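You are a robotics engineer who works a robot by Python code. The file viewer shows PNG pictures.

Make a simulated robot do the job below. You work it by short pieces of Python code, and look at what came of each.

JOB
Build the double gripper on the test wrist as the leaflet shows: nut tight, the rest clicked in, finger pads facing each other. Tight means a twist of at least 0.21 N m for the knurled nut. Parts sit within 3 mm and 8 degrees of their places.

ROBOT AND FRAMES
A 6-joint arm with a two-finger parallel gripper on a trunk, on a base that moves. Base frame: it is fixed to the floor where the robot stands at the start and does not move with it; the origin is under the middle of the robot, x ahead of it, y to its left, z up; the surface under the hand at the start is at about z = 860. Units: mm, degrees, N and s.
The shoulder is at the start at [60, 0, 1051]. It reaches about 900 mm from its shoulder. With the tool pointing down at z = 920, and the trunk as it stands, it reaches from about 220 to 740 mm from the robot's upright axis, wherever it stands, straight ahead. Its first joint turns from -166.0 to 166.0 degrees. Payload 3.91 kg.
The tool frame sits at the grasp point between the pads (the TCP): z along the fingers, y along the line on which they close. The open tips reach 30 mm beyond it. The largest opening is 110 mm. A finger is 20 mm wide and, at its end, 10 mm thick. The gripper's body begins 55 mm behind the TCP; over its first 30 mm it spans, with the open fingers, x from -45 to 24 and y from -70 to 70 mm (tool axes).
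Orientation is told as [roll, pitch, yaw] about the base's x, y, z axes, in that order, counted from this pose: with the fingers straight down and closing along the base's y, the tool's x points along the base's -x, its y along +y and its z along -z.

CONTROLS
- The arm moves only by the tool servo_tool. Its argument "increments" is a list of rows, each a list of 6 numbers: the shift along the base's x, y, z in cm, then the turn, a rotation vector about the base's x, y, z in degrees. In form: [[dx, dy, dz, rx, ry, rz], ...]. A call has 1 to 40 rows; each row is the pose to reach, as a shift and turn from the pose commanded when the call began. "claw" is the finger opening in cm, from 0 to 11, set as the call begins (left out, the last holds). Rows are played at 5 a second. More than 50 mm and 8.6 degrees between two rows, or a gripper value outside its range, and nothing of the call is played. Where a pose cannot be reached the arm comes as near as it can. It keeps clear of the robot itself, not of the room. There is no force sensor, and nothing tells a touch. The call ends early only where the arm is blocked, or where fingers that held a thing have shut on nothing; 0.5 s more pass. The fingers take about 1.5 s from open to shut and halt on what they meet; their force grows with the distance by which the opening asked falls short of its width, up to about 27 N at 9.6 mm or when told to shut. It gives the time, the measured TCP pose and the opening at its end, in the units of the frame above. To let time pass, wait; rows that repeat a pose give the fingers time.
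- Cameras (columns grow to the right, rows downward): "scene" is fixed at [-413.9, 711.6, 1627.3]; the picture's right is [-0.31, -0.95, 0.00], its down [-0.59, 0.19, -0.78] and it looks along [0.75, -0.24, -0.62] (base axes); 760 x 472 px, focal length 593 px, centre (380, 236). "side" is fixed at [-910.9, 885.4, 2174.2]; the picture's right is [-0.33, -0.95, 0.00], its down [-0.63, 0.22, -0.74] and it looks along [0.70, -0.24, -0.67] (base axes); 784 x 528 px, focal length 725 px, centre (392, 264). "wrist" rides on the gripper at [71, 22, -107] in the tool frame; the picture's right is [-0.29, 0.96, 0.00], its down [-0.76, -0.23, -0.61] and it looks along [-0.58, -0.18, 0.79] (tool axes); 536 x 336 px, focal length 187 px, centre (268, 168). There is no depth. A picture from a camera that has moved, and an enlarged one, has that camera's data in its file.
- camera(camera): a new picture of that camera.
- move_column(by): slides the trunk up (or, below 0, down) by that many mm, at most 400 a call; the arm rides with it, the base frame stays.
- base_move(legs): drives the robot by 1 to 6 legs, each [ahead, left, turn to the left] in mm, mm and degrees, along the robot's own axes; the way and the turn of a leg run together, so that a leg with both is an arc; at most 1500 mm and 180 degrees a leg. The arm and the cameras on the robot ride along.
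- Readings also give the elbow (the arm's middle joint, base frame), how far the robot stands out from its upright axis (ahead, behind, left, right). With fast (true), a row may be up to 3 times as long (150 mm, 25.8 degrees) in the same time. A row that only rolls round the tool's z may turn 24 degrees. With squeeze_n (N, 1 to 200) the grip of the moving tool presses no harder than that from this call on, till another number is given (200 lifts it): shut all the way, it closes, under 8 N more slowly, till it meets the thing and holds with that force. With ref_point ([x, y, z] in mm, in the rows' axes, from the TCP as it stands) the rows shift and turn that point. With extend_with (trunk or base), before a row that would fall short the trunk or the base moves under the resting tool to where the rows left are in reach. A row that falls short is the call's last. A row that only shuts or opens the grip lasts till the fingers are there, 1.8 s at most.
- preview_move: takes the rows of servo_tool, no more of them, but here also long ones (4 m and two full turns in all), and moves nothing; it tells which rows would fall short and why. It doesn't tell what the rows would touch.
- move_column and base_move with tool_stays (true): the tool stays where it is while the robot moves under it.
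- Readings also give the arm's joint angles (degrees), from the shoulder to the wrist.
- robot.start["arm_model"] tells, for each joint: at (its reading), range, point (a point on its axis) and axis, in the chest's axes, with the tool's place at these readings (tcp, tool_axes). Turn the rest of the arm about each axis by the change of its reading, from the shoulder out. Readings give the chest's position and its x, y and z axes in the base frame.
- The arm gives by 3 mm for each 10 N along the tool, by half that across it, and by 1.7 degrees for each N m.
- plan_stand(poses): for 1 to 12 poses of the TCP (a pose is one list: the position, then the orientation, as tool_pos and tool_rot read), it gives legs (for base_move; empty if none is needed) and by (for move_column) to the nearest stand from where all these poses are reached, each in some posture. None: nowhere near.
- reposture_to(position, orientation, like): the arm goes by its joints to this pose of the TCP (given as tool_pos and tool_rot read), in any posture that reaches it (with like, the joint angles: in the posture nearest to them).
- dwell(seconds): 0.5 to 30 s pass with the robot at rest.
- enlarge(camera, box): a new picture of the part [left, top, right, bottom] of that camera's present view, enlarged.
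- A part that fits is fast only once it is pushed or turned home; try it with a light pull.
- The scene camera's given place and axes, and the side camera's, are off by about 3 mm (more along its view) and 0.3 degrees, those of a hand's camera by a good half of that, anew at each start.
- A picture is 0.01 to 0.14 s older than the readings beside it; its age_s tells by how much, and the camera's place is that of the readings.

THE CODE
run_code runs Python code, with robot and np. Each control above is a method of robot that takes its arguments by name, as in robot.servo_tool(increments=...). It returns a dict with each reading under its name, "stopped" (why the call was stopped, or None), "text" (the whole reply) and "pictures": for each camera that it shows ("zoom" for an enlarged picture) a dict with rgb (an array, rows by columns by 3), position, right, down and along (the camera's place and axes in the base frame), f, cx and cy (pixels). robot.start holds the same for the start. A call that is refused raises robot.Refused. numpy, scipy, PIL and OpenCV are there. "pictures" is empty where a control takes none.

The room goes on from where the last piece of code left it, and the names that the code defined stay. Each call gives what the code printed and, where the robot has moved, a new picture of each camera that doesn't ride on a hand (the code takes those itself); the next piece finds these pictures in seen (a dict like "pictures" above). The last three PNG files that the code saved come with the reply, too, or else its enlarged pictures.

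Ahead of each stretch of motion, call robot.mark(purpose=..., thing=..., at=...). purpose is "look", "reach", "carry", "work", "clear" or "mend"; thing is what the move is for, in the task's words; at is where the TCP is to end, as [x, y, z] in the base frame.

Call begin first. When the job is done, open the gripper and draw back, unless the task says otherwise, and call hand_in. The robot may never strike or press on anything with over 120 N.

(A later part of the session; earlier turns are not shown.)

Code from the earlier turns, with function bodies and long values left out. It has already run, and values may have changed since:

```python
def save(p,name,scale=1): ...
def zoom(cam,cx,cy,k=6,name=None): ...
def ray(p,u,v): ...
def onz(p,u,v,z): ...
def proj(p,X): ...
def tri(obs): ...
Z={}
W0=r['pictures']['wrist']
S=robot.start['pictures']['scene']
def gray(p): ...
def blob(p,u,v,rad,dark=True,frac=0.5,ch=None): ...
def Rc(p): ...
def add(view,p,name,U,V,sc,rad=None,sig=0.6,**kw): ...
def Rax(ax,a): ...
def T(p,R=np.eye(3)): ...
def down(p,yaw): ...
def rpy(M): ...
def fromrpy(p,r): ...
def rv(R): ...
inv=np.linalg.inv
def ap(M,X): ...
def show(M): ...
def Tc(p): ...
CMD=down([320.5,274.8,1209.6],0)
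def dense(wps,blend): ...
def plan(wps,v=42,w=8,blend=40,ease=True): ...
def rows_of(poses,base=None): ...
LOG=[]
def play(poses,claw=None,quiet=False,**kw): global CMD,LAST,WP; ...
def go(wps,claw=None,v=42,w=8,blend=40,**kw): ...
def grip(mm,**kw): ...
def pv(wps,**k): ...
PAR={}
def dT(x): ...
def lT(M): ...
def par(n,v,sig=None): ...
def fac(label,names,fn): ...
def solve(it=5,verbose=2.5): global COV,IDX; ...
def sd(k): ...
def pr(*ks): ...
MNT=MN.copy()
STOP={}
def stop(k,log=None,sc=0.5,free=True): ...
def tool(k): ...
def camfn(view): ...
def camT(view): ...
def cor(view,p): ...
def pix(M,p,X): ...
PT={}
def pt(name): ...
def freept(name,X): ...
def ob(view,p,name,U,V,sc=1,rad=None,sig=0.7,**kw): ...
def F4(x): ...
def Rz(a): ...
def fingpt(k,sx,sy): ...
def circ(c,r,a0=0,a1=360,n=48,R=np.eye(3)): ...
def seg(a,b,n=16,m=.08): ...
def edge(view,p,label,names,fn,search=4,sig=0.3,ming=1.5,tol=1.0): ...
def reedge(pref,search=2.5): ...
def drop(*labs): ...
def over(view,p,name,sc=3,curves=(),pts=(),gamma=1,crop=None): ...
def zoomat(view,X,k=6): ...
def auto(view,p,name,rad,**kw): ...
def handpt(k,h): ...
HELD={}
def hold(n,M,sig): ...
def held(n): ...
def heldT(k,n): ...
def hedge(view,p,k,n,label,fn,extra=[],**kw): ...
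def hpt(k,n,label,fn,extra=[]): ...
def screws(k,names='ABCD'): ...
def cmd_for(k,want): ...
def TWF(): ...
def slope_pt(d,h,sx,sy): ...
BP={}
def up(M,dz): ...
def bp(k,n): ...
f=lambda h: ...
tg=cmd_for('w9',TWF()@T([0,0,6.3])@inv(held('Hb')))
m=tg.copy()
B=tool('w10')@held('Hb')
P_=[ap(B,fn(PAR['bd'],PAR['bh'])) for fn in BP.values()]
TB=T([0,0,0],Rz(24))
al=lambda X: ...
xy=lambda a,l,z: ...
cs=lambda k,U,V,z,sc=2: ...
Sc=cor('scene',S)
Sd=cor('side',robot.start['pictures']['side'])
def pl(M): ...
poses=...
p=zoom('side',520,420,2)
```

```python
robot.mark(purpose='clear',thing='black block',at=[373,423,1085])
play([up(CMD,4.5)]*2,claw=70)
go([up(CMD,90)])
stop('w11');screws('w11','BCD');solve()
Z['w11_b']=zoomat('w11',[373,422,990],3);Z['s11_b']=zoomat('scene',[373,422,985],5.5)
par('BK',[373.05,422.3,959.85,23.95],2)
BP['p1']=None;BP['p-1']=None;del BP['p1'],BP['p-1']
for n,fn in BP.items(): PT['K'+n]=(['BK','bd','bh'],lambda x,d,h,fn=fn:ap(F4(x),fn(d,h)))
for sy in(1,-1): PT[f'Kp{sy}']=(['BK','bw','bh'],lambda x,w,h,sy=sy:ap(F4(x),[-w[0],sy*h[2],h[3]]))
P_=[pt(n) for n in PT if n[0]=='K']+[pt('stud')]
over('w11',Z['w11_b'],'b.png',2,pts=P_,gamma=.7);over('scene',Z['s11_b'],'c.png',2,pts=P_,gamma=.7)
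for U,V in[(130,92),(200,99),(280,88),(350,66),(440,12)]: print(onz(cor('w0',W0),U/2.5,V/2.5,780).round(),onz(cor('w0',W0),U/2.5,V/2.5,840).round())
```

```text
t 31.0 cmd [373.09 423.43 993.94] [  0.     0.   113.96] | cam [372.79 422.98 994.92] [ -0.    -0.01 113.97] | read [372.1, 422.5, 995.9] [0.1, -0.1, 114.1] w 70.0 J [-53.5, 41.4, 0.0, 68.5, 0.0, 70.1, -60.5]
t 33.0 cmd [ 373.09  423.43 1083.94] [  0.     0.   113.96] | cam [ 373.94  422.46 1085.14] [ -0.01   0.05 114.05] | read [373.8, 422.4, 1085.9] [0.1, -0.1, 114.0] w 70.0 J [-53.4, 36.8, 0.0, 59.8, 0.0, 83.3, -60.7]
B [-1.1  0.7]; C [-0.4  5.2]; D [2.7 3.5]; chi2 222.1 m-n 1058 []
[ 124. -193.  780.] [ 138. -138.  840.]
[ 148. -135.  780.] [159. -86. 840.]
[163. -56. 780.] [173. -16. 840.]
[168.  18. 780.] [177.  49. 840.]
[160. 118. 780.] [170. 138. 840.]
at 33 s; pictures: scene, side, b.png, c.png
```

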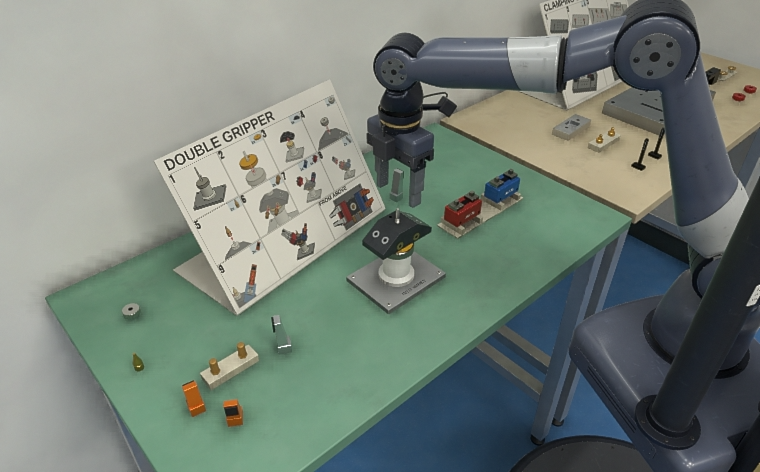

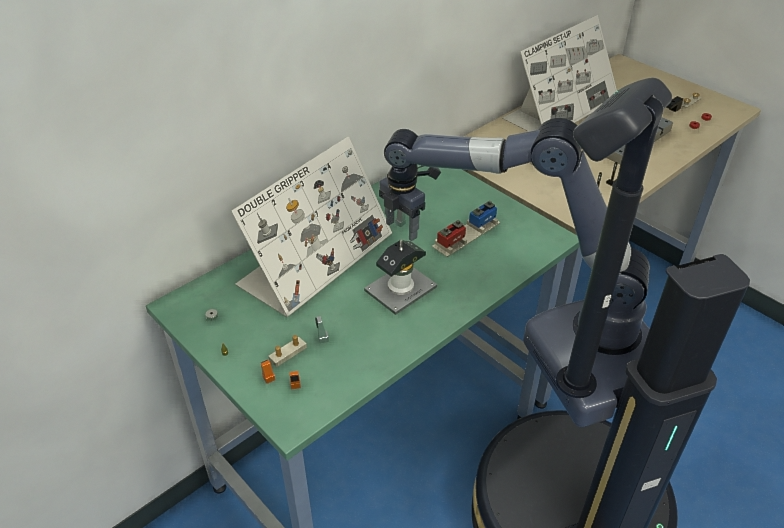

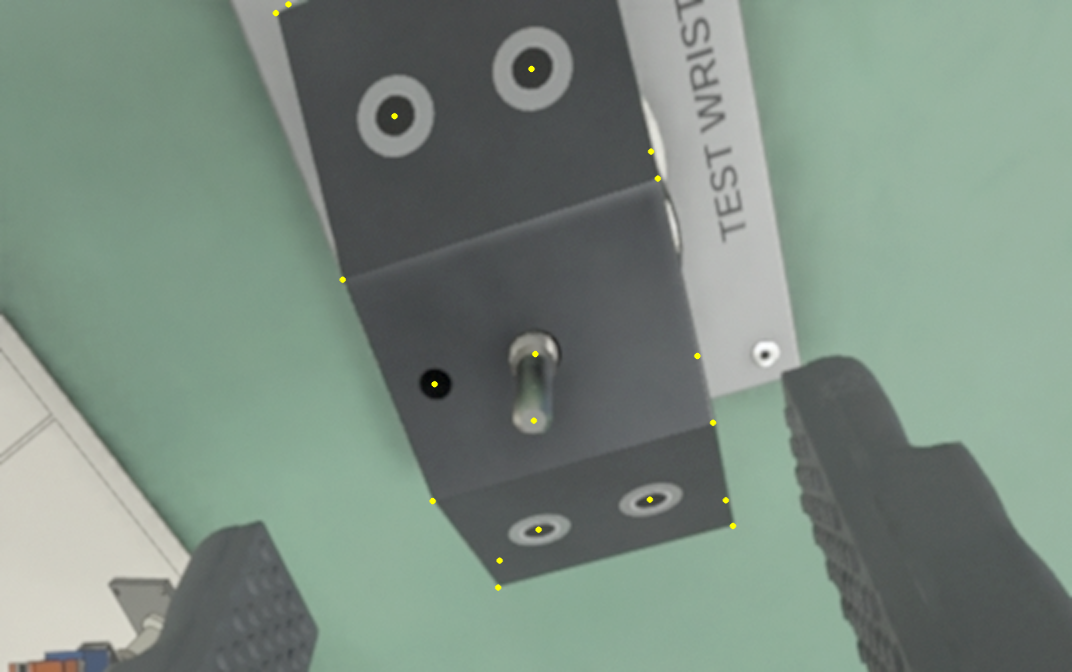

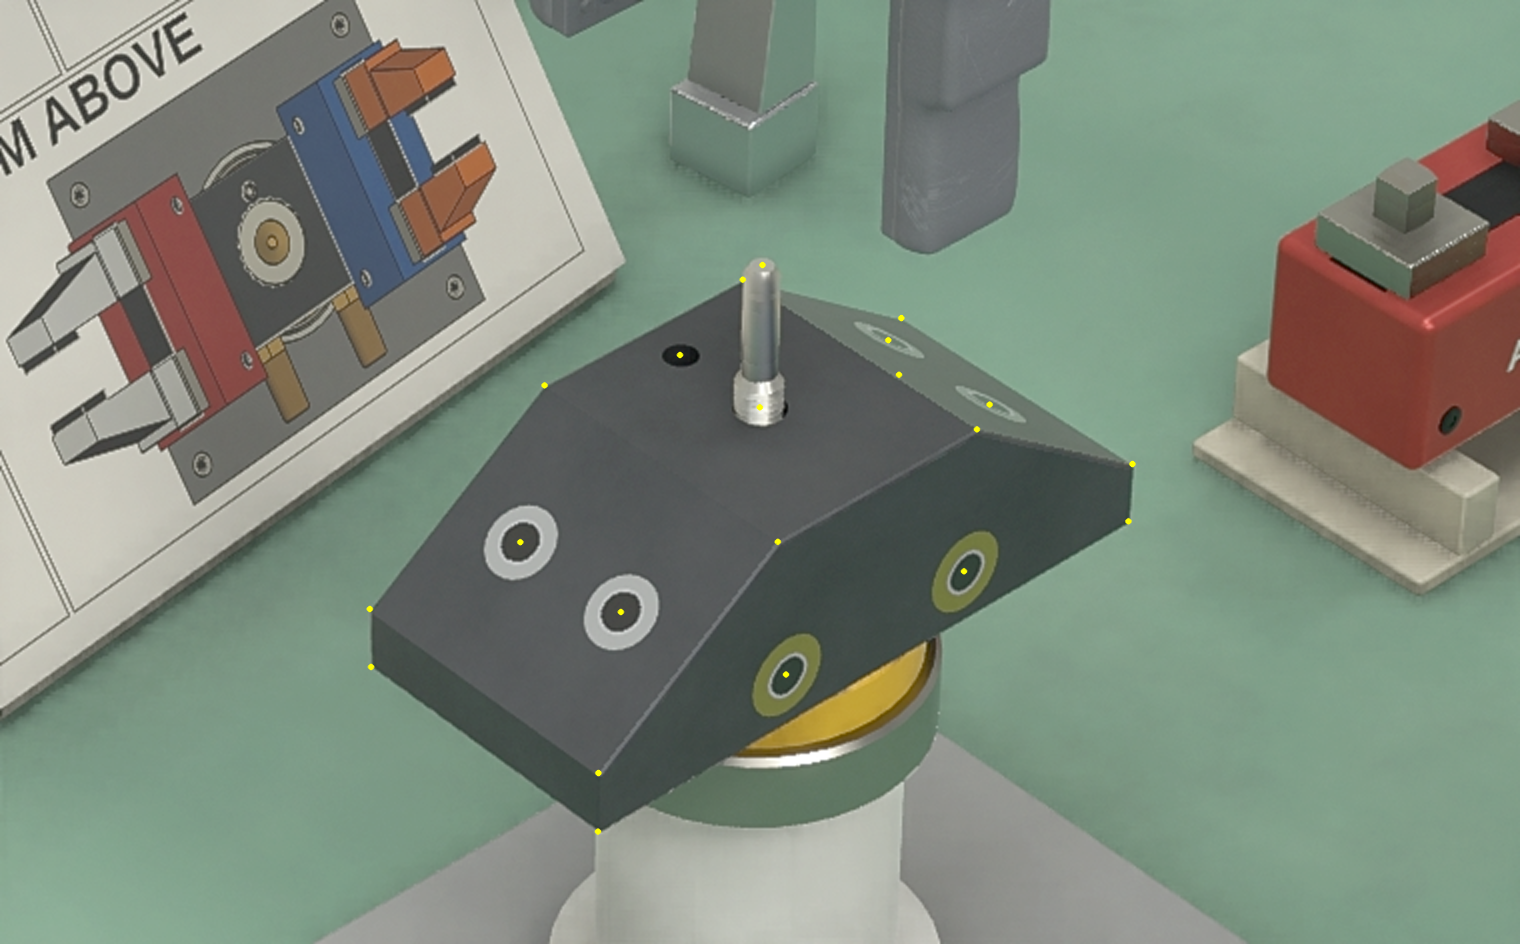

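```python
p=Z['s11_b']
for n,U,V in [('pin',681,355.5),('h11',521,542.5),('h-11',621.5,612),('p1',786.5,675),('p-1',965,571.5),('h1-1',889,340.5),('h-1-1',990.5,404.5)]: ob('scene',p,'K'+n,U,V,2,sig=.5)
p=Z['w11_b']
for n,U,V in [('Kpin',435.5,383.5),('Kh1-1',395.5,115.5),('Kh-1-1',532.5,68.5),('Kh11',539.5,529.5),('Kh-11',651,499.5),('stud',533,421)]: ob('w11',p,n,U,V,2,sig=.5)
solve();pr('BK','w11')
robot.mark(purpose='reach',thing='knurled nut',at=[428,902,893])
r=robot.base_move(legs=[[0,0,24],[83,400,0]],tool_stays=True);print(r['text'])
WP=robot.camera(camera='wrist')['pictures']['wrist'];print(show(Tc(WP)@inv(MNT)));save(WP,'a.png',2)
```

```text
chi2 223.5 m-n 1084 []
BK [372.89 422.22 959.9   23.94] +- [0.18 0.16 0.37 0.09]
w11 [ 0.84  0.1  -1.87 -0.01  0.   -0.02] +- [0.21 0.19 0.24 0.04 0.04 0.04]
time_s: 45.4
tool_pos: [371.1, 429.3, 1085.6]
tool_rot: [0.2, 0.1, 113.8]
gripper_width: 70.0
joint angles: [24.3, 18.9, 0.0, 85.6, -0.2, 75.6, -114.1]
elbow: [53.4, 429.9, 1406.4]
trunk travel left (down, up): [-491.0, 99.0]
robot x, y, heading: [-89.9, 405.0, 24.3]
stands out: [487.0, 296.0, 296.0, 296.0]
chest position: [-91.1, 406.2, 1051.1]
chest axes: [[0.9128, 0.4085, -0.0005], [-0.4085, 0.9128, -0.0001], [0.0004, 0.0003, 1.0]]
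[ 370.52  428.22 1085.11] [  0.31   0.06 113.88]
at 45 s; pictures: scene, side, a.png
```

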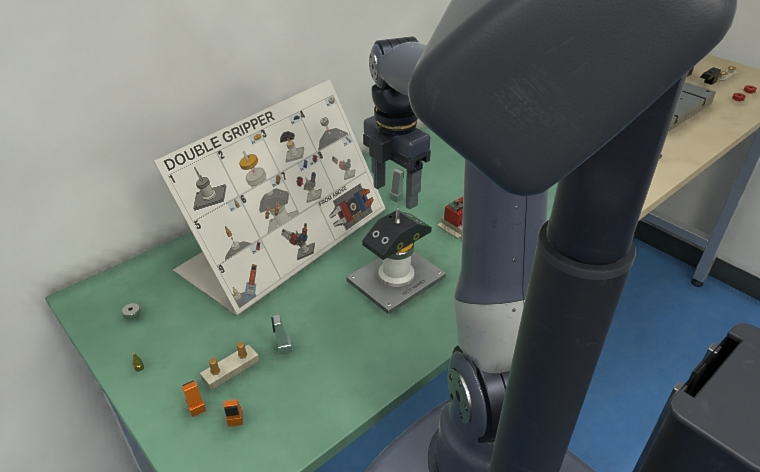

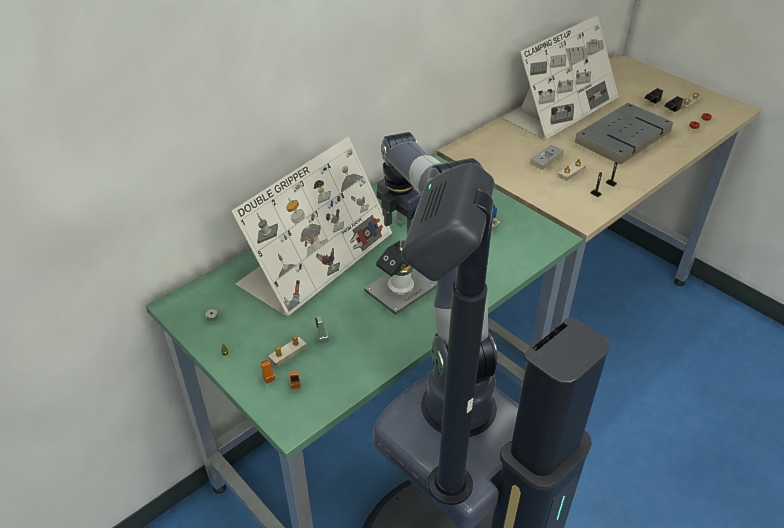

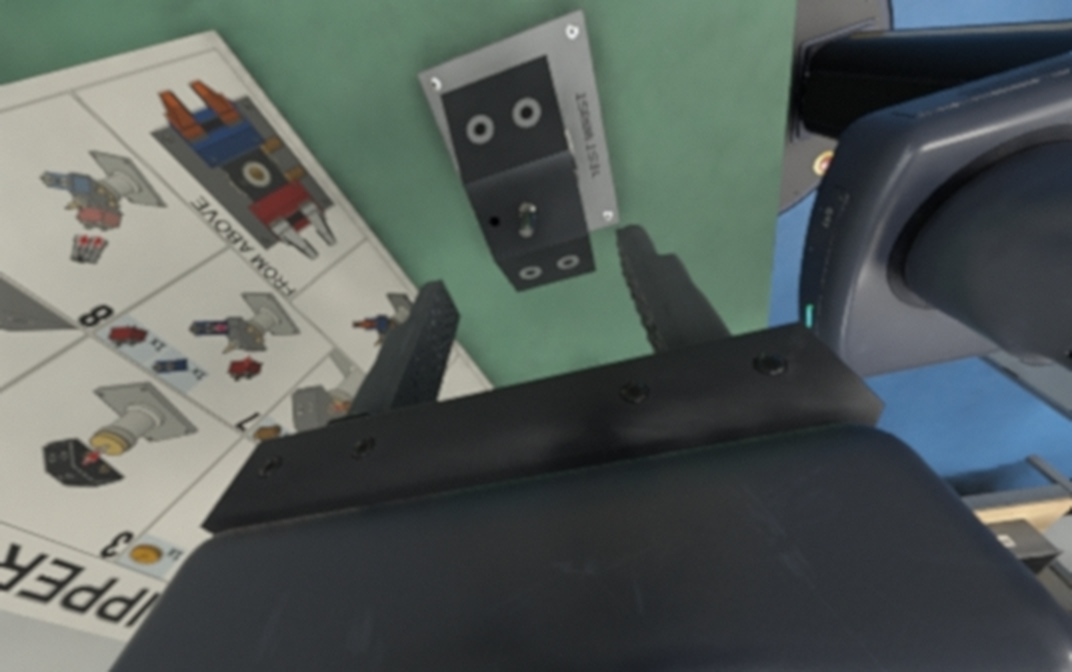

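```python
CMD=fromrpy([370.8,428.8,1085.3],[.2,.05,113.85])
LOG.append((CMD.copy(),Tc(WP),fromrpy(r['tool_pos'],r['tool_rot']),r['gripper_width'],r['joint angles']))
par('off1',np.zeros(6),[3,3,3,.4,.4,.4]);OFF='off1'
stop('w12',sc=.8);screws('w12','BCD');solve();pr('w12');print(show(tool('w12')))
wps=[down(xy(590,520,1075),135),down(xy(690,640,1030),152),down([428.4,902.5,975],160),down([428.4,902.5,945],160)]
pv(wps)
go(wps,claw=50,blend=[80,50,15])
stop('w13',sc=.8);solve()
Z['w13_n']=zoomat('w13',PAR['NUT'],5);over('w13',Z['w13_n'],'b.png',2,pts=[PAR['NUT']]);save(WP,'a.png',2);W13=WP
Z['s13_h']=zoomat('scene',[428,902,950],4);over('scene',Z['s13_h'],'c.png',2,pts=[pt(handpt('w13',h)) for h in('hb1','hb2')],gamma=.7)
```

```text
B [-2.3 -1.9]; C [-2.8 -1.6]; D [-2.1 -1.6]; chi2 227.5 m-n 1102 []
w12 [-0.34  0.21 -0.51 -0.05 -0.01  0.01] +- [0.25 0.25 0.26 0.06 0.06 0.04]
[ 370.47  429.03 1085.81] [  0.25   0.04 113.84]
16 every row is in reach
t 49.7 cmd [428.4 902.5 945. ] [  0.   0. 160.] | cam [427.55 903.38 945.72] [  0.11  -0.13 159.9 ] | read [428.1, 903.1, 944.2] [0.1, -0.1, 159.9] w 50.2 J [-21.4, 69.0, 0.0, 25.8, 0.1, 85.2, -114.4]
chi2 234.0 m-n 1114 []
at 50 s; pictures: scene, side, b.png, a.png, c.png
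```

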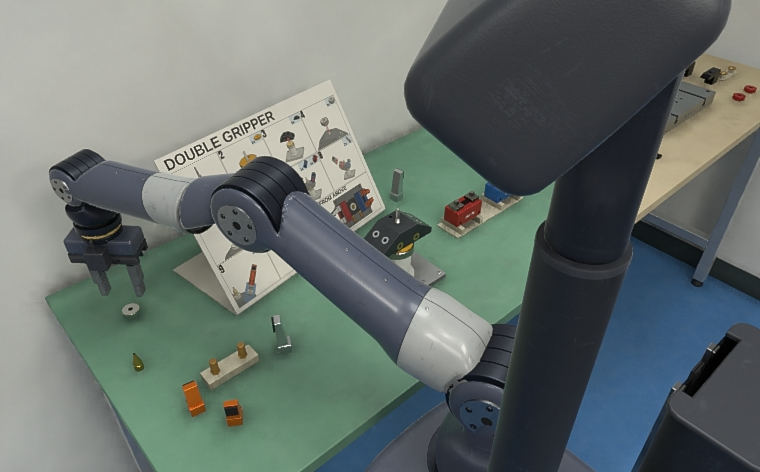

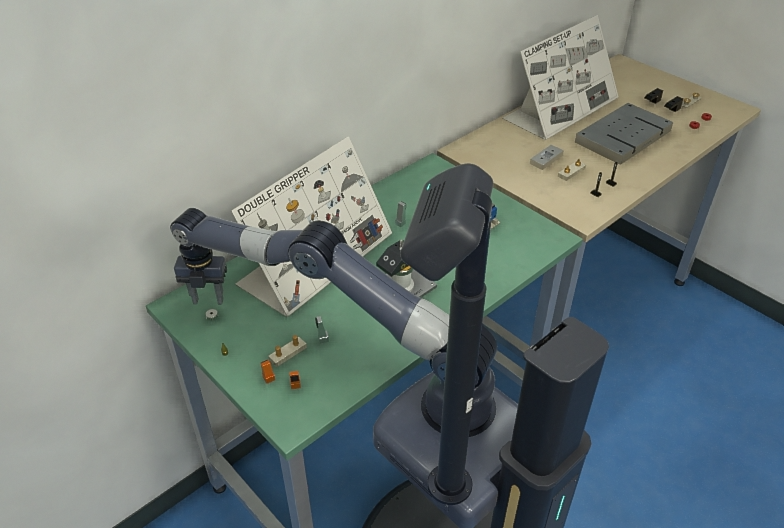

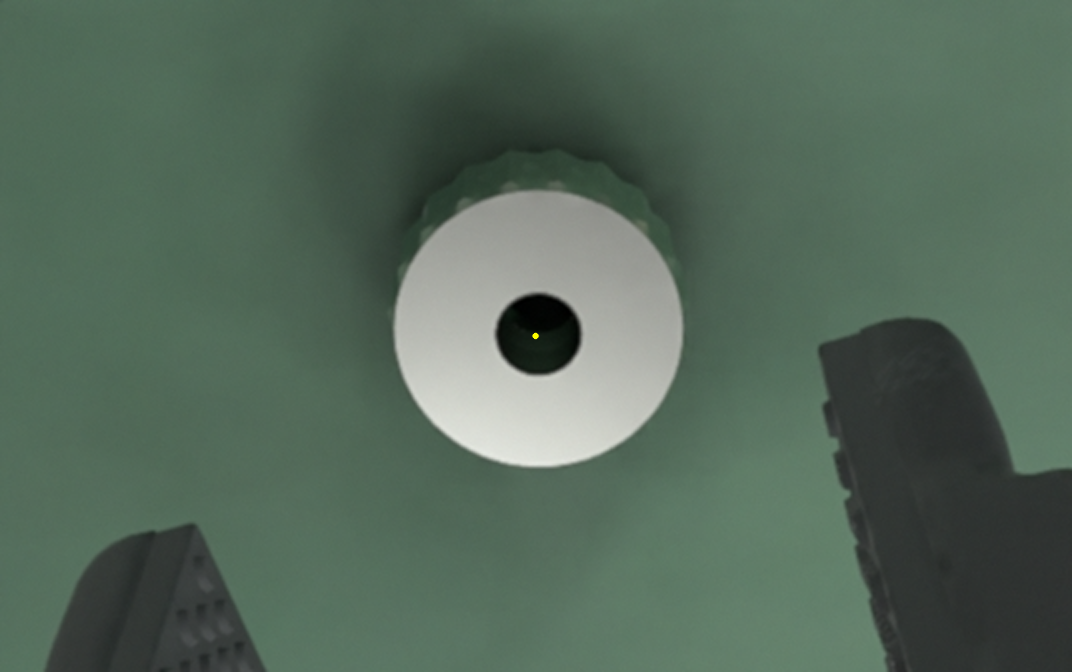

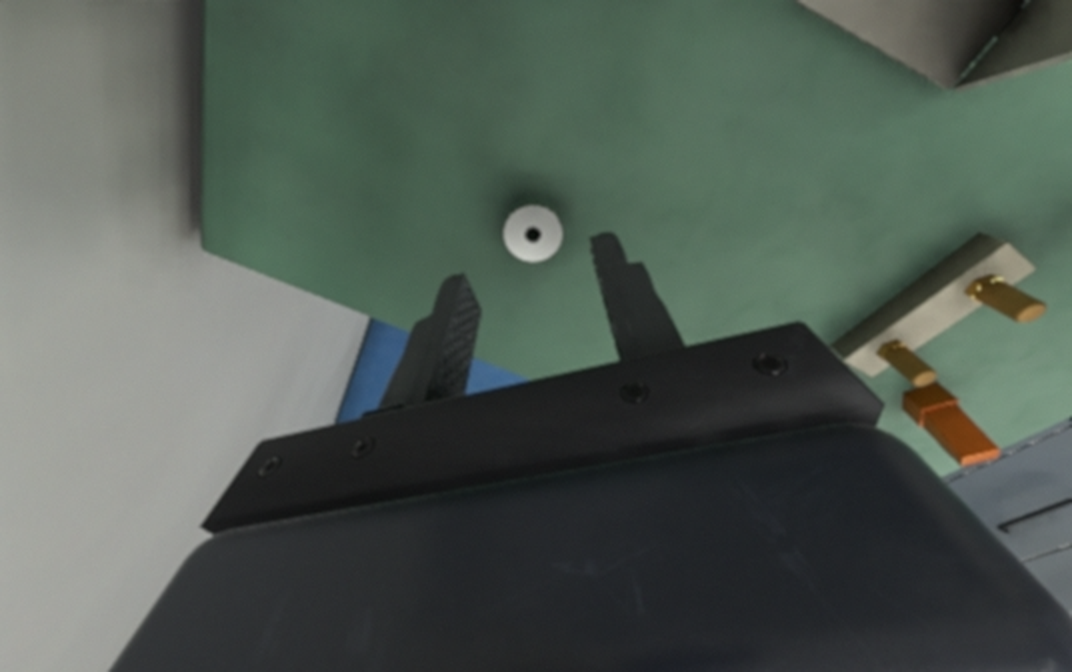

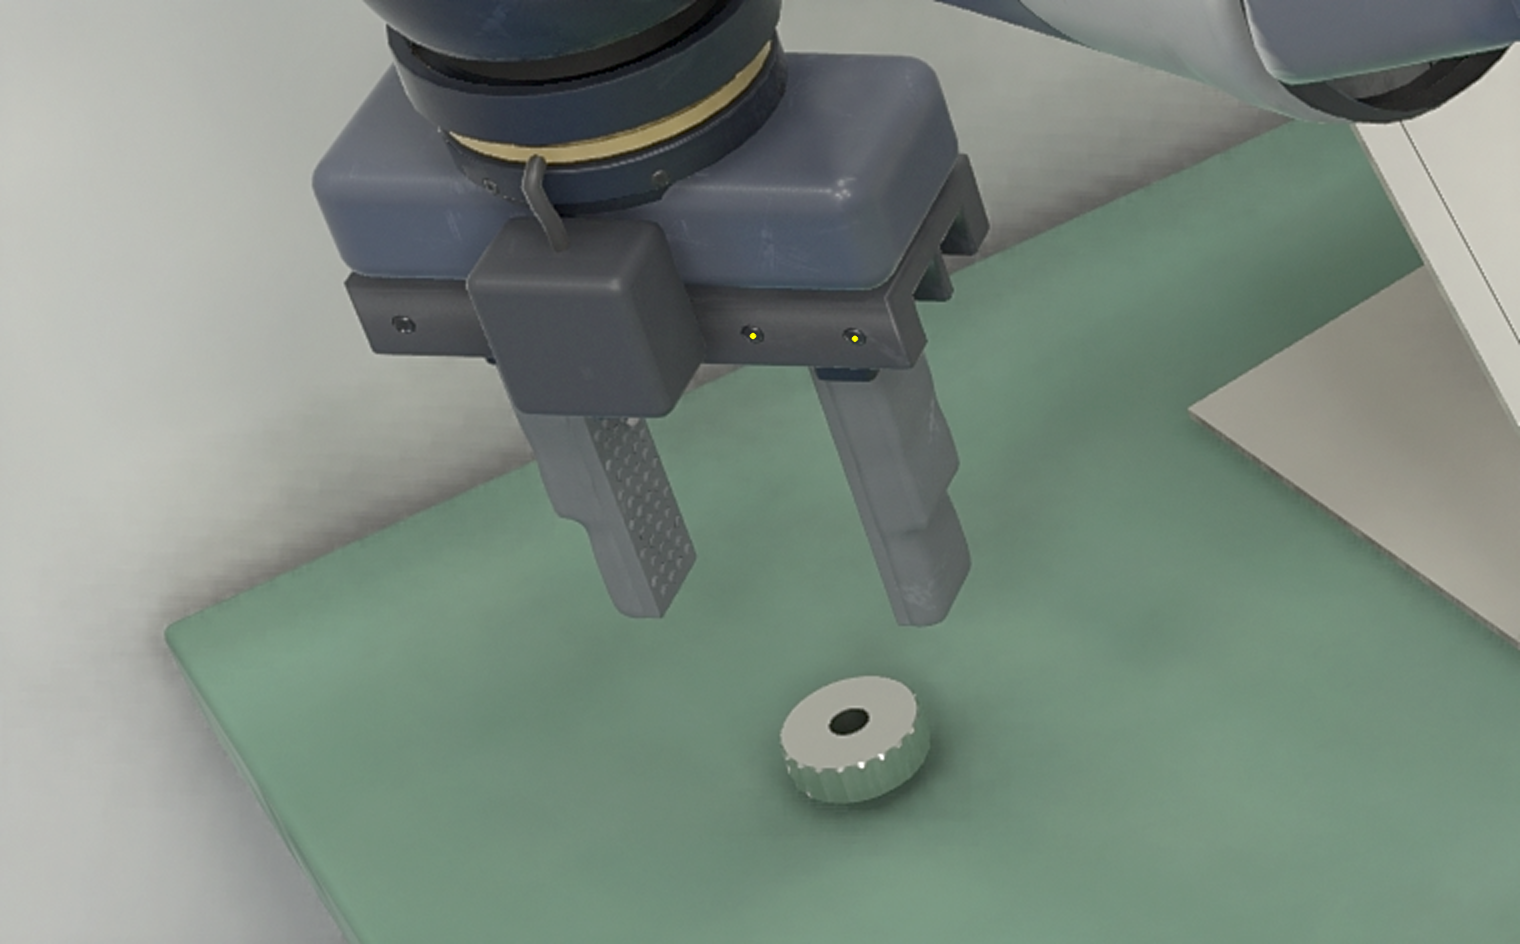

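```python
par('hb4',[-23.3,-45.9,-64.1],3);fac('hb sym4',['hs1','hb4'],lambda a,c:(a-c*[-1,-1,1])/.1)
for h,U,V in(('hb1',855,337.5),('hb2',752.5,335),('hb4',403.5,324.5)): ob('scene',Z['s13_h'],handpt('w13',h),U,V,2)
par('nr',[4.3,14.5],1)
for s in(5,2.5):
    for v,p in(('w13',Z['w13_n']),('scene',Z['s_n']),('w6',Z['w6_n'])):
        for i in(0,1): edge(v,p,f'nut{i}',['NUT','nr'],lambda x,r,i=i:circ(x,r[i]),search=s)
    solve()
pr('NUT','nr','w13')
Z['w13_s']=zoom('wrist',472,170,2.7)
tg=cmd_for('w13',down([*PAR['NUT'][:2],893.3],160));tg[:3,:3]=CMD[:3,:3]
go([up(tg,30),tg],v=18,blend=10,claw=44)
grip(0)
stop('w14',sc=.8);solve()
hold('Hn',inv(tool('w14'))@T(PAR['NUT']),[2,2,2,.3,.3,.01])
nm,f=heldT('w14','Hn');fac('nut z',nm+['NUT'],lambda x,h,d,f=f:(f(x,h)[:3,3]-d[:3])/[.5,1,.15])
fac('nut centred',['Hn'],lambda h:(HELD['Hn']@dT(h))[1,3]/.1)
Z['w14_n']=zoomat('w14',PAR['NUT'],5)
for s in(7,2.5):
    for i in(0,1): hedge('w14',Z['w14_n'],'w14','Hn',str(i),lambda r,i=i:circ([0,0,0],r[i]),['nr'],search=s)
    solve()
print(held('Hn'));over('w14',Z['w14_n'],'a.png',2);save(Z['w13_s'],'b.png',3)
```

```text
chi2 263.4 m-n 1402 []
chi2 246.4 m-n 1404 []
NUT [428.3  902.37 874.88] +- [0.34 0.31 0.44]
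nr [ 4.17 14.24] +- [0.03 0.03]
w13 [-0.79 -0.53 -0.24 -0.04 -0.11  0.12] +- [0.32 0.31 0.3  0.05 0.06 0.07]
t 51.1 cmd [428.86 901.6  893.06] [  0.   0. 160.] | cam [427.47 902.42 892.32] [  0.08  -0.2  159.86] | read [427.7, 903.5, 893.1] [0.2, -0.1, 159.8] w 44.1 J [-21.3, 72.1, 0.0, 28.7, 0.1, 79.3, -114.5]
t 51.8 cmd [428.86 901.6  893.06] [  0.   0. 160.] | cam [429.09 902.   892.86] [  0.39  -0.24 159.87] | read [427.6, 903.5, 893.3] [0.3, -0.1, 159.8] w 28.3 J [-21.3, 72.3, 0.0, 28.3, 0.0, 79.7, -114.4]
chi2 255.8 m-n 1416 []
chi2 260.0 m-n 1508 []
chi2 260.4 m-n 1510 []
[[ 0.94 -0.34 -0.    0.15]
 [-0.34 -0.94  0.    0.04]
 [-0.   -0.   -1.   18.07]
 [ 0.    0.    0.    1.  ]]
at 52 s; pictures: scene, side, a.png, b.png
```

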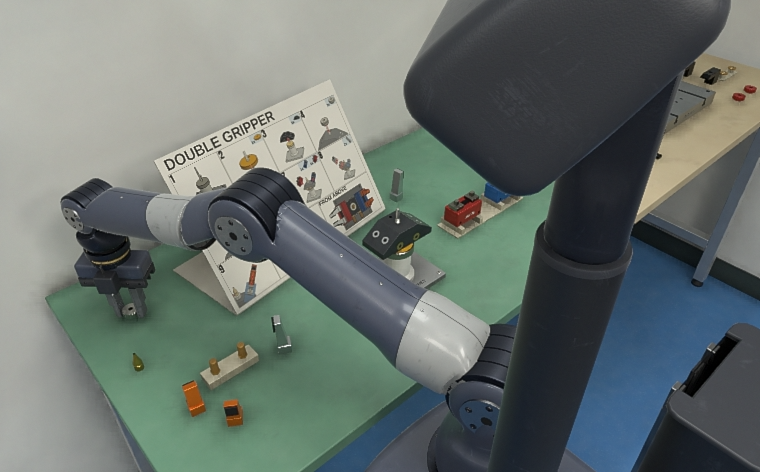

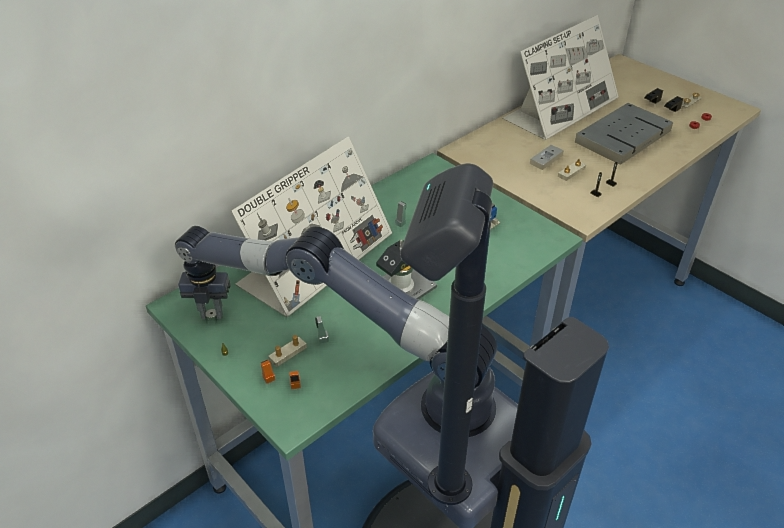

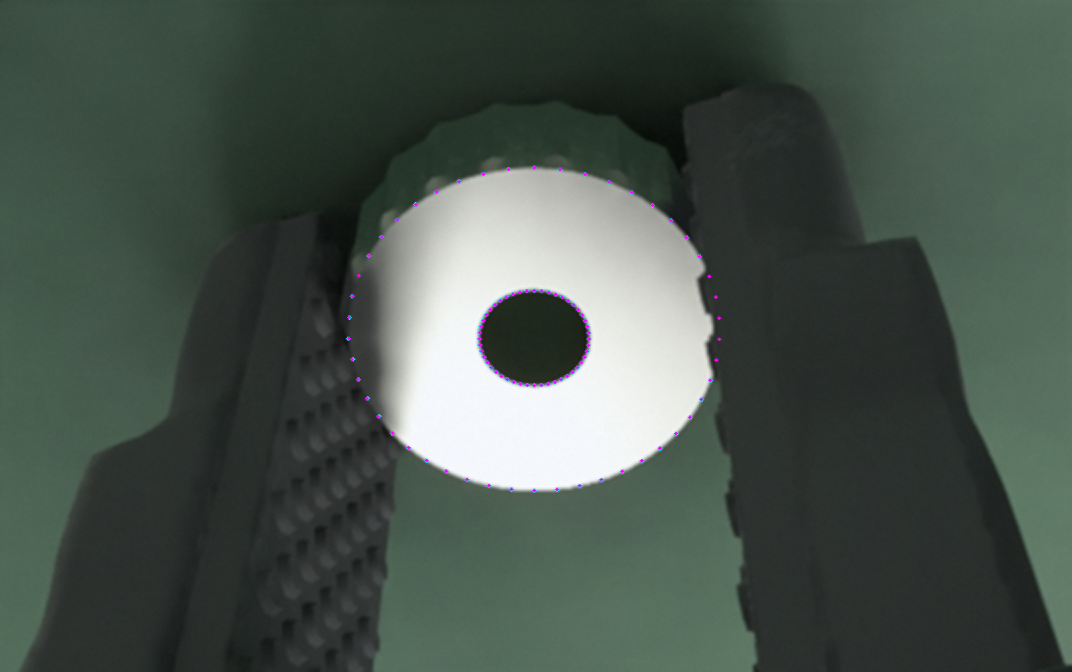

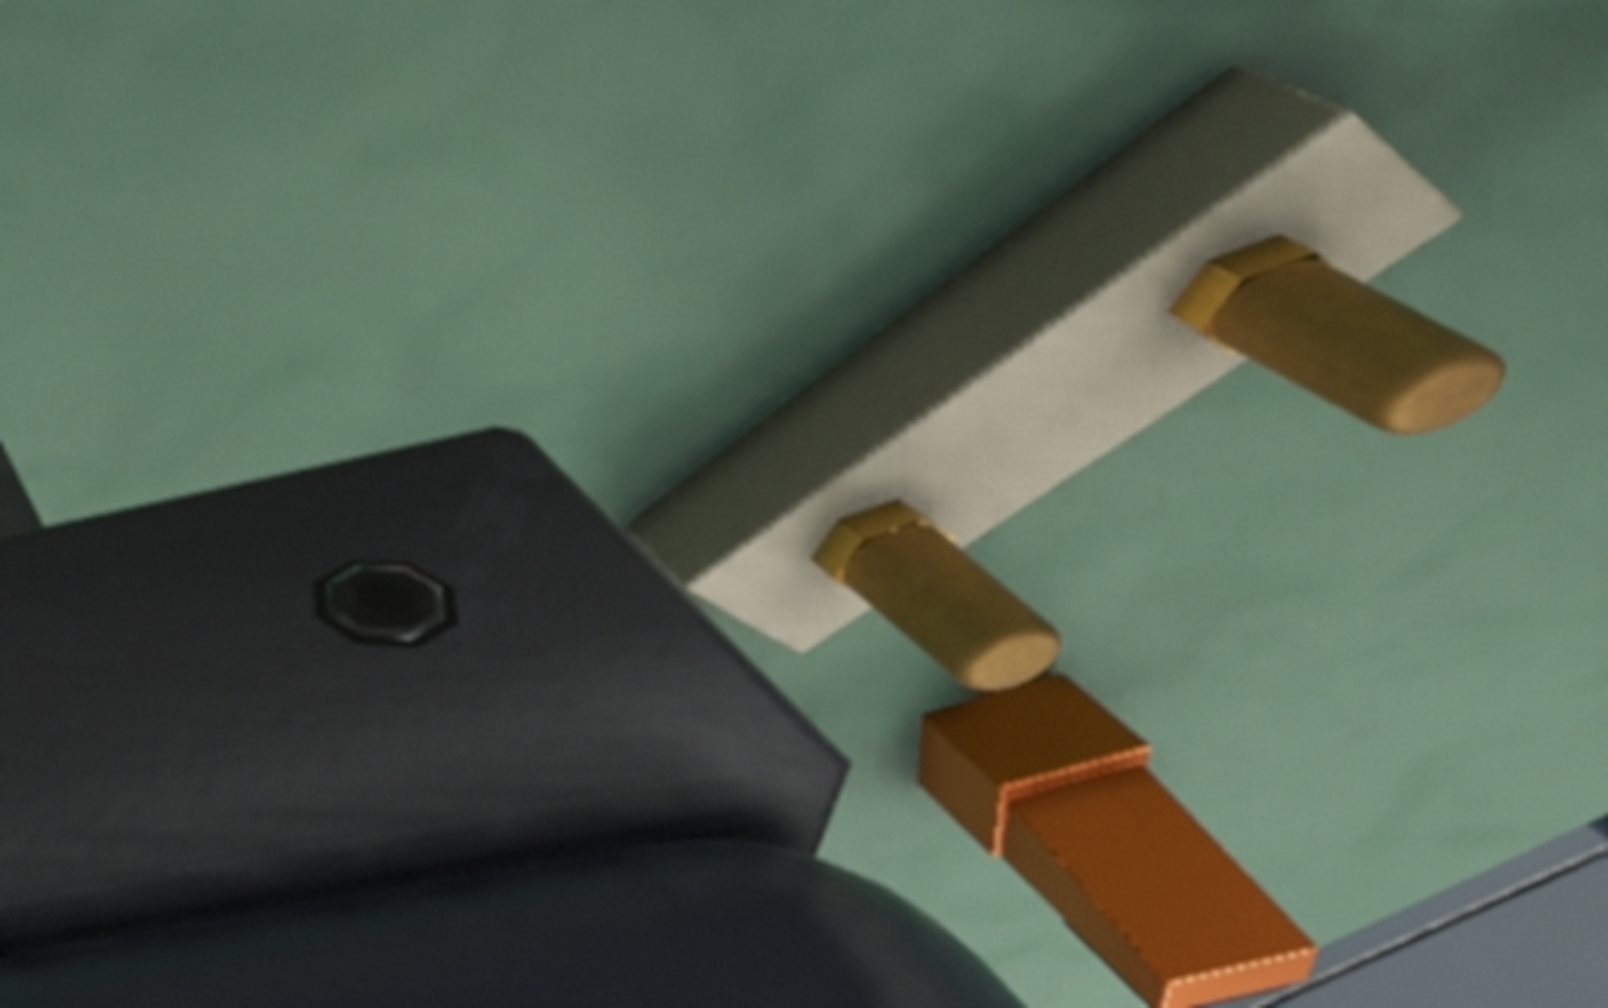

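```python
robot.mark(purpose='carry',thing='knurled nut',at=[373,422,1036])
tg=down([373.5,422.1,1067.3],163)
wps=[up(CMD,95),down(xy(690,640,1040),160),down(xy(585,510,1090),161),up(tg,22),tg]
pv(wps);go(wps,blend=[40,50,80,18])
stop('w15',sc=.8);solve();save(WP,'a.png',2)
Z['w15_n']=zoom('wrist',268,115,2.4);Z['s15']=zoomat('scene',[373,422,1070],5)
P_=[pt(n) for n in ['Kh11','Kh1-1','Kh-11','Kh-1-1','Kpin','stud','A','B','C','D']]
N=tool('w15')@held('Hn');cv=[ap(N,circ([0,0,0],r_)) for r_ in PAR['nr']]
over('w15',Z['w15_n'],'b.png',2,cv,P_,gamma=.7);over('scene',Z['s15'],'c.png',2,cv,[pt(handpt('w15',h)) for h in('hb1','hb2','hb4')],gamma=.7)
```

```text
18 every row is in reach
t 56.5 cmd [ 373.5  422.1 1067.3] [  0.   0. 163.] | cam [ 372.72  422.3  1067.72] [  0.12   0.03 162.98] | read [371.5, 423.9, 1067.6] [-0.1, -0.2, 163.1] w 28.3 J [25.2, 20.0, 0.0, 87.4, 0.0, 72.6, -164.1]
chi2 271.5 m-n 1522 []
at 57 s; pictures: scene, side, a.png, b.png, c.png
```

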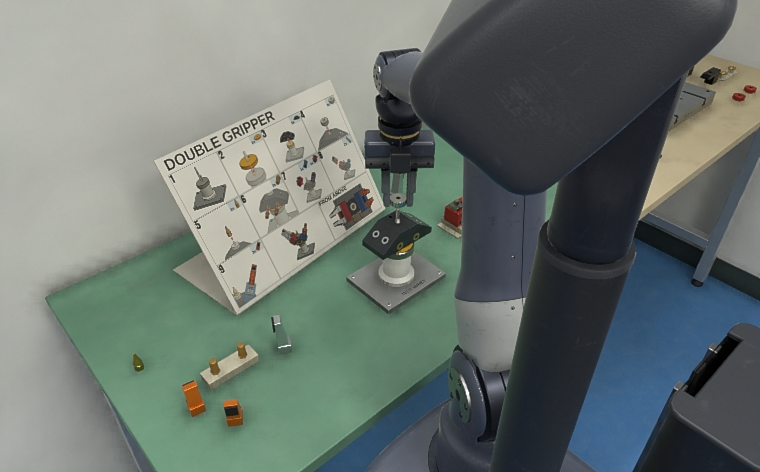

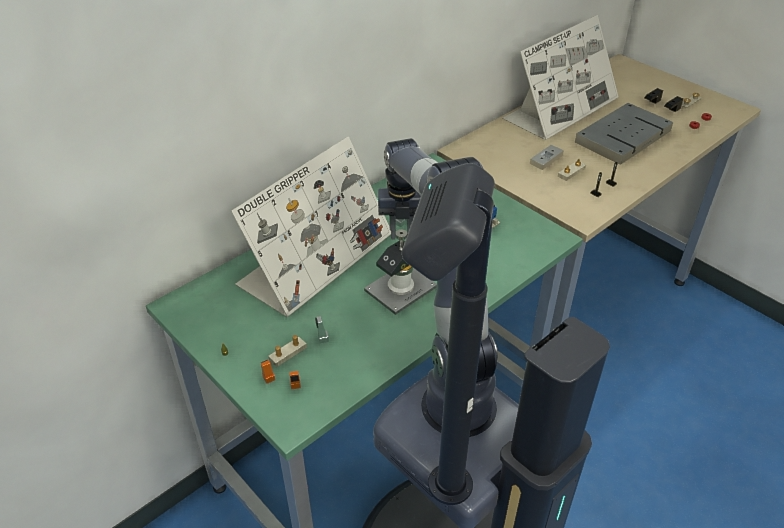

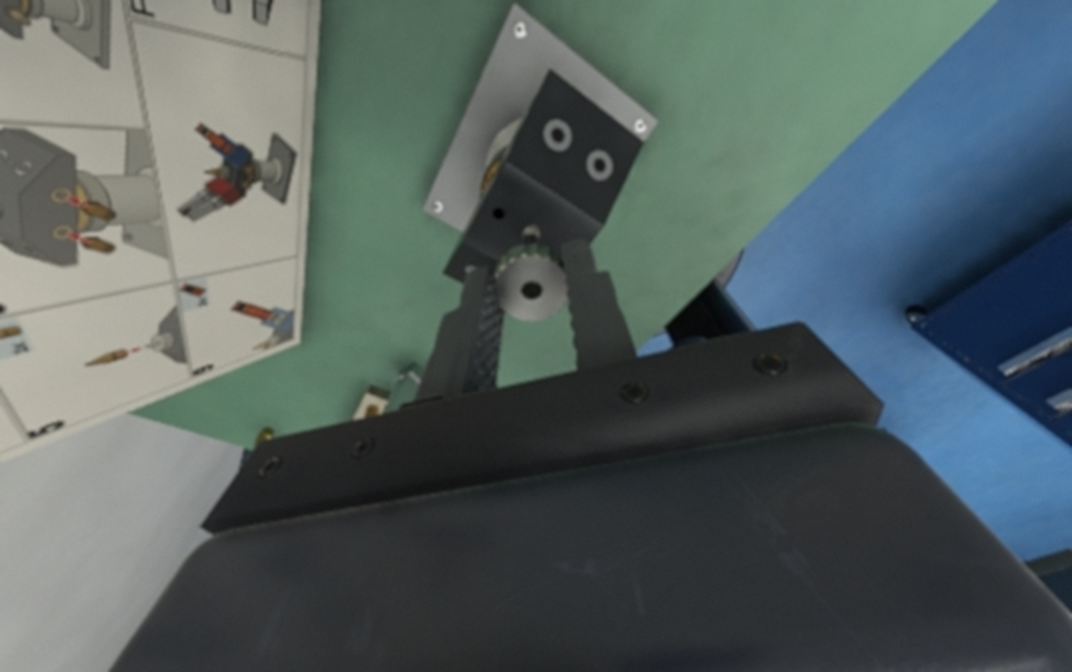

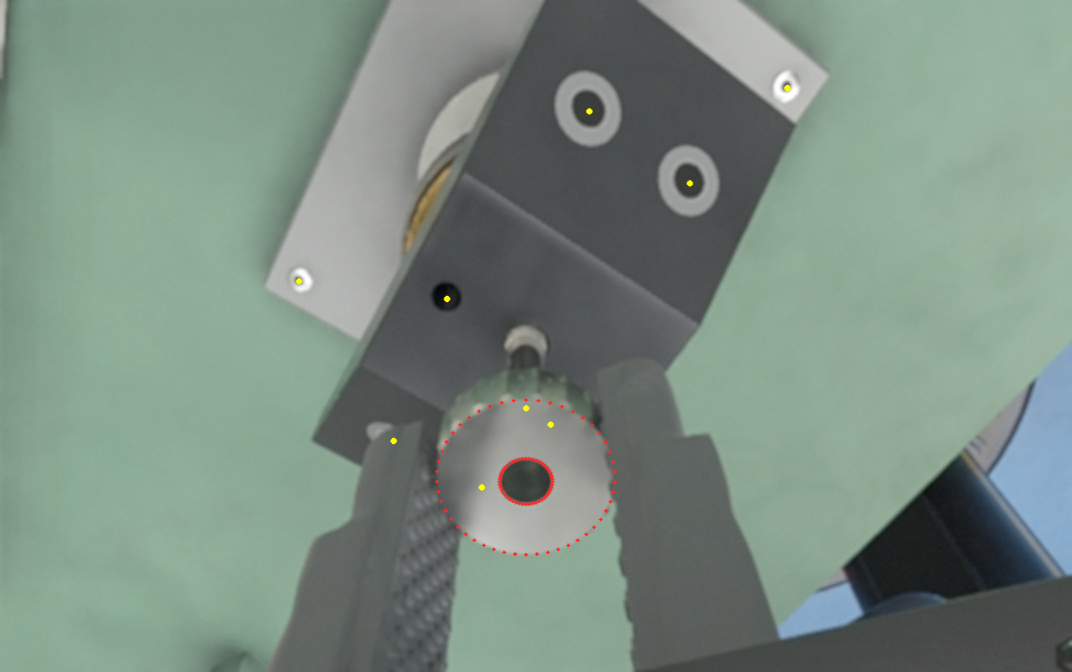

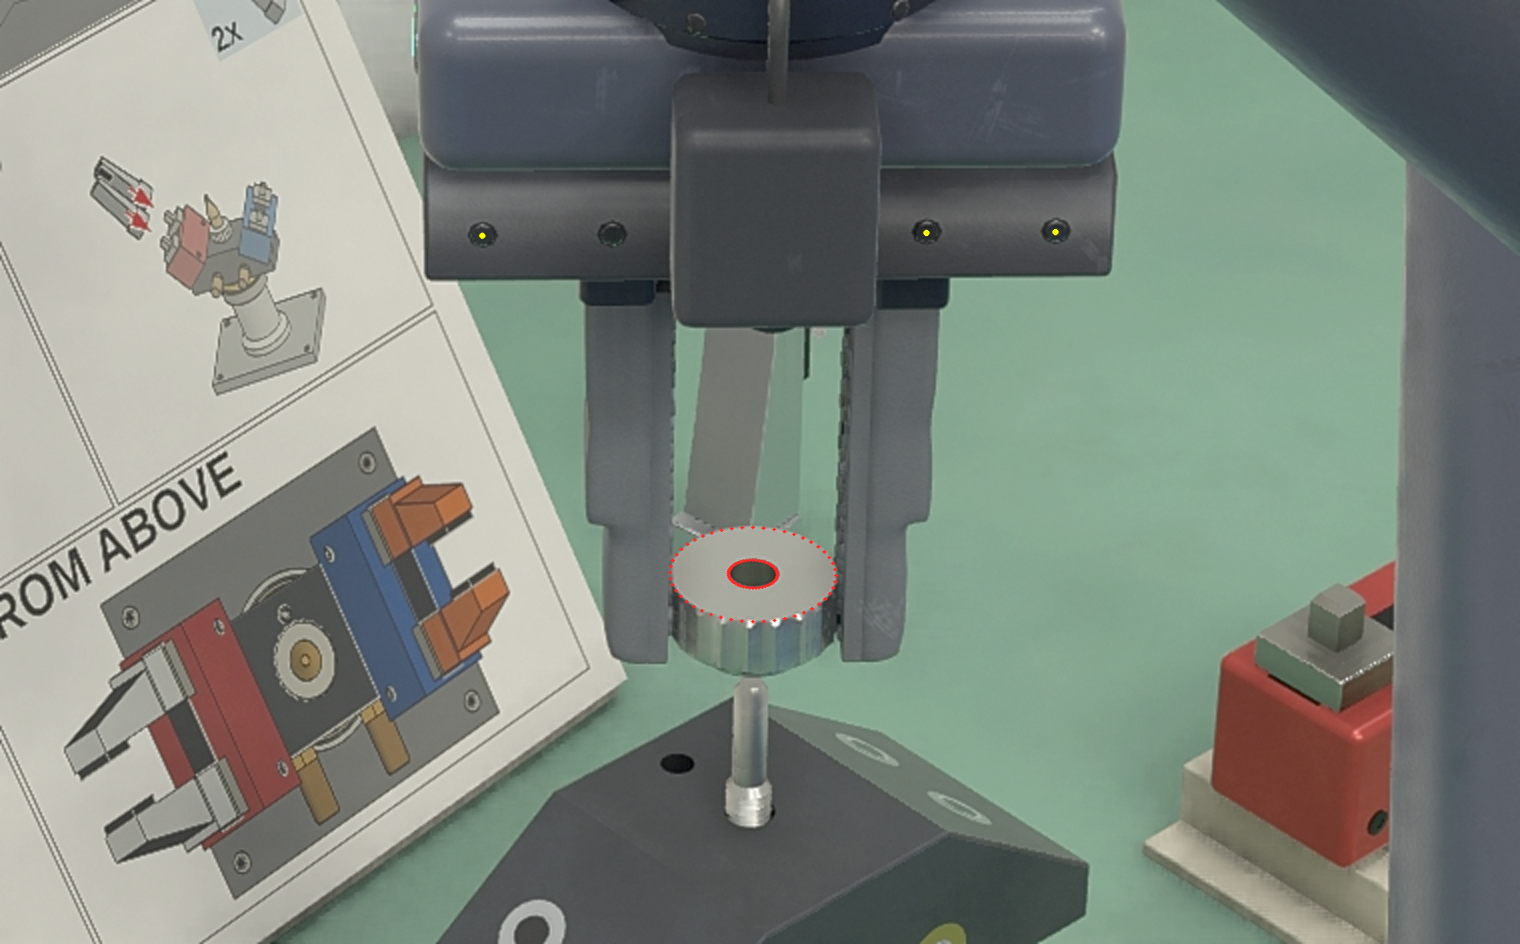

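```python
par('rr',[6.8],1)
def Rx(a):
    c,s=np.cos(np.radians(a)),np.sin(np.radians(a));return np.array([[1,0,0],[0,c,-s],[0,s,c]])
def Ry(a):
    c,s=np.cos(np.radians(a)),np.sin(np.radians(a));return np.array([[c,0,s],[0,1,0],[-s,0,c]])
def ring(k,p,sx,sy,search=4):
    edge(k,p,f'ring{sx}{sy}',['BK','bd','bh','rr'],lambda x,d,h,r:ap(F4(x),circ(slope_pt(d,h,sx,sy),r[0],R=Rx(-35*sy),n=24)),search=search)
screws('w15','ACD')
for h,U,V in(('hb1',1056,231.5),('hb2',927,232),('hb4',482.5,234.5)): ob('scene',Z['s15'],handpt('w15',h),U,V,2)
for sx in(1,-1): ring('w15',Z['w15_n'],sx,-1)
hedge('scene',Z['s15'],'w15','Hn','0',lambda r:circ([0,0,0],r[0]),['nr'],search=2.5)
solve();pr('w15','rr','off1');N=tool('w15')@held('Hn');print(N[:3,3]-pt('stud'),show(tool('w15')),pt('Kc'))
def nutcmd(z,yaw,k='w15'):
    M=down([*pt('stud')[:2],z],yaw);M[:3,3]-=tool(k)[:3,3]-STOP[k]['T'][:3,3];return M
go([nutcmd(1063,163),nutcmd(1034.5,163)],v=[4,6],blend=2)
stop('w16',sc=2);screws('w16','AD');solve()
Z['w16_n']=zoom('wrist',268,115,2.4);Z['s16']=zoomat('scene',[373,422,1045],5)
N=tool('w16')@held('Hn');cv=[ap(N,circ([0,0,0],r_)) for r_ in PAR['nr']];print(N[:3,3],show(tool('w16')))
over('w16',Z['w16_n'],'b.png',2,cv,P_,gamma=.7);over('scene',Z['s16'],'c.png',2,cv,[pt(handpt('w16',h)) for h in('hb1','hb2','hb4')],gamma=.7)
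```

```text
A [-0.7 -1.2]; C [-1.3 -2.2]; D [-1.7 -1.8]; chi2 274.3 m-n 1630 []
w15 [-1.98 -0.54 -0.76 -0.01 -0.12  0.05] +- [0.18 0.14 0.19 0.03 0.04 0.04]
rr [6.58] +- [0.05]
off1 [-0.84  0.82  0.36 -0.05  0.14 -0.08] +- [0.43 0.43 0.43 0.08 0.08 0.08]
[-1.45  0.68 23.9 ] [ 371.76  423.19 1068.06] [  0.01  -0.12 162.95] [372.99 422.22 998.04]
t 58.4 cmd [ 375.06  421.33 1033.74] [  0.   0. 163.] | cam [ 375.5   420.6  1036.91] [  0.03  -0.01 162.97] | read [375.7, 422.7, 1037.7] [-0.1, -0.2, 163.1] w 27.1 J [25.4, 22.6, 0.0, 89.9, 0.0, 67.4, -164.3]
A [ 4.  -5.8]; D [ 2.4 -3.4]; chi2 291.7 m-n 1646 []
[ 375.28  421.7  1018.59] [ 375.17  421.77 1036.61] [ -0.04  -0.12 162.97]
at 58 s; pictures: scene, side, b.png, c.png
```

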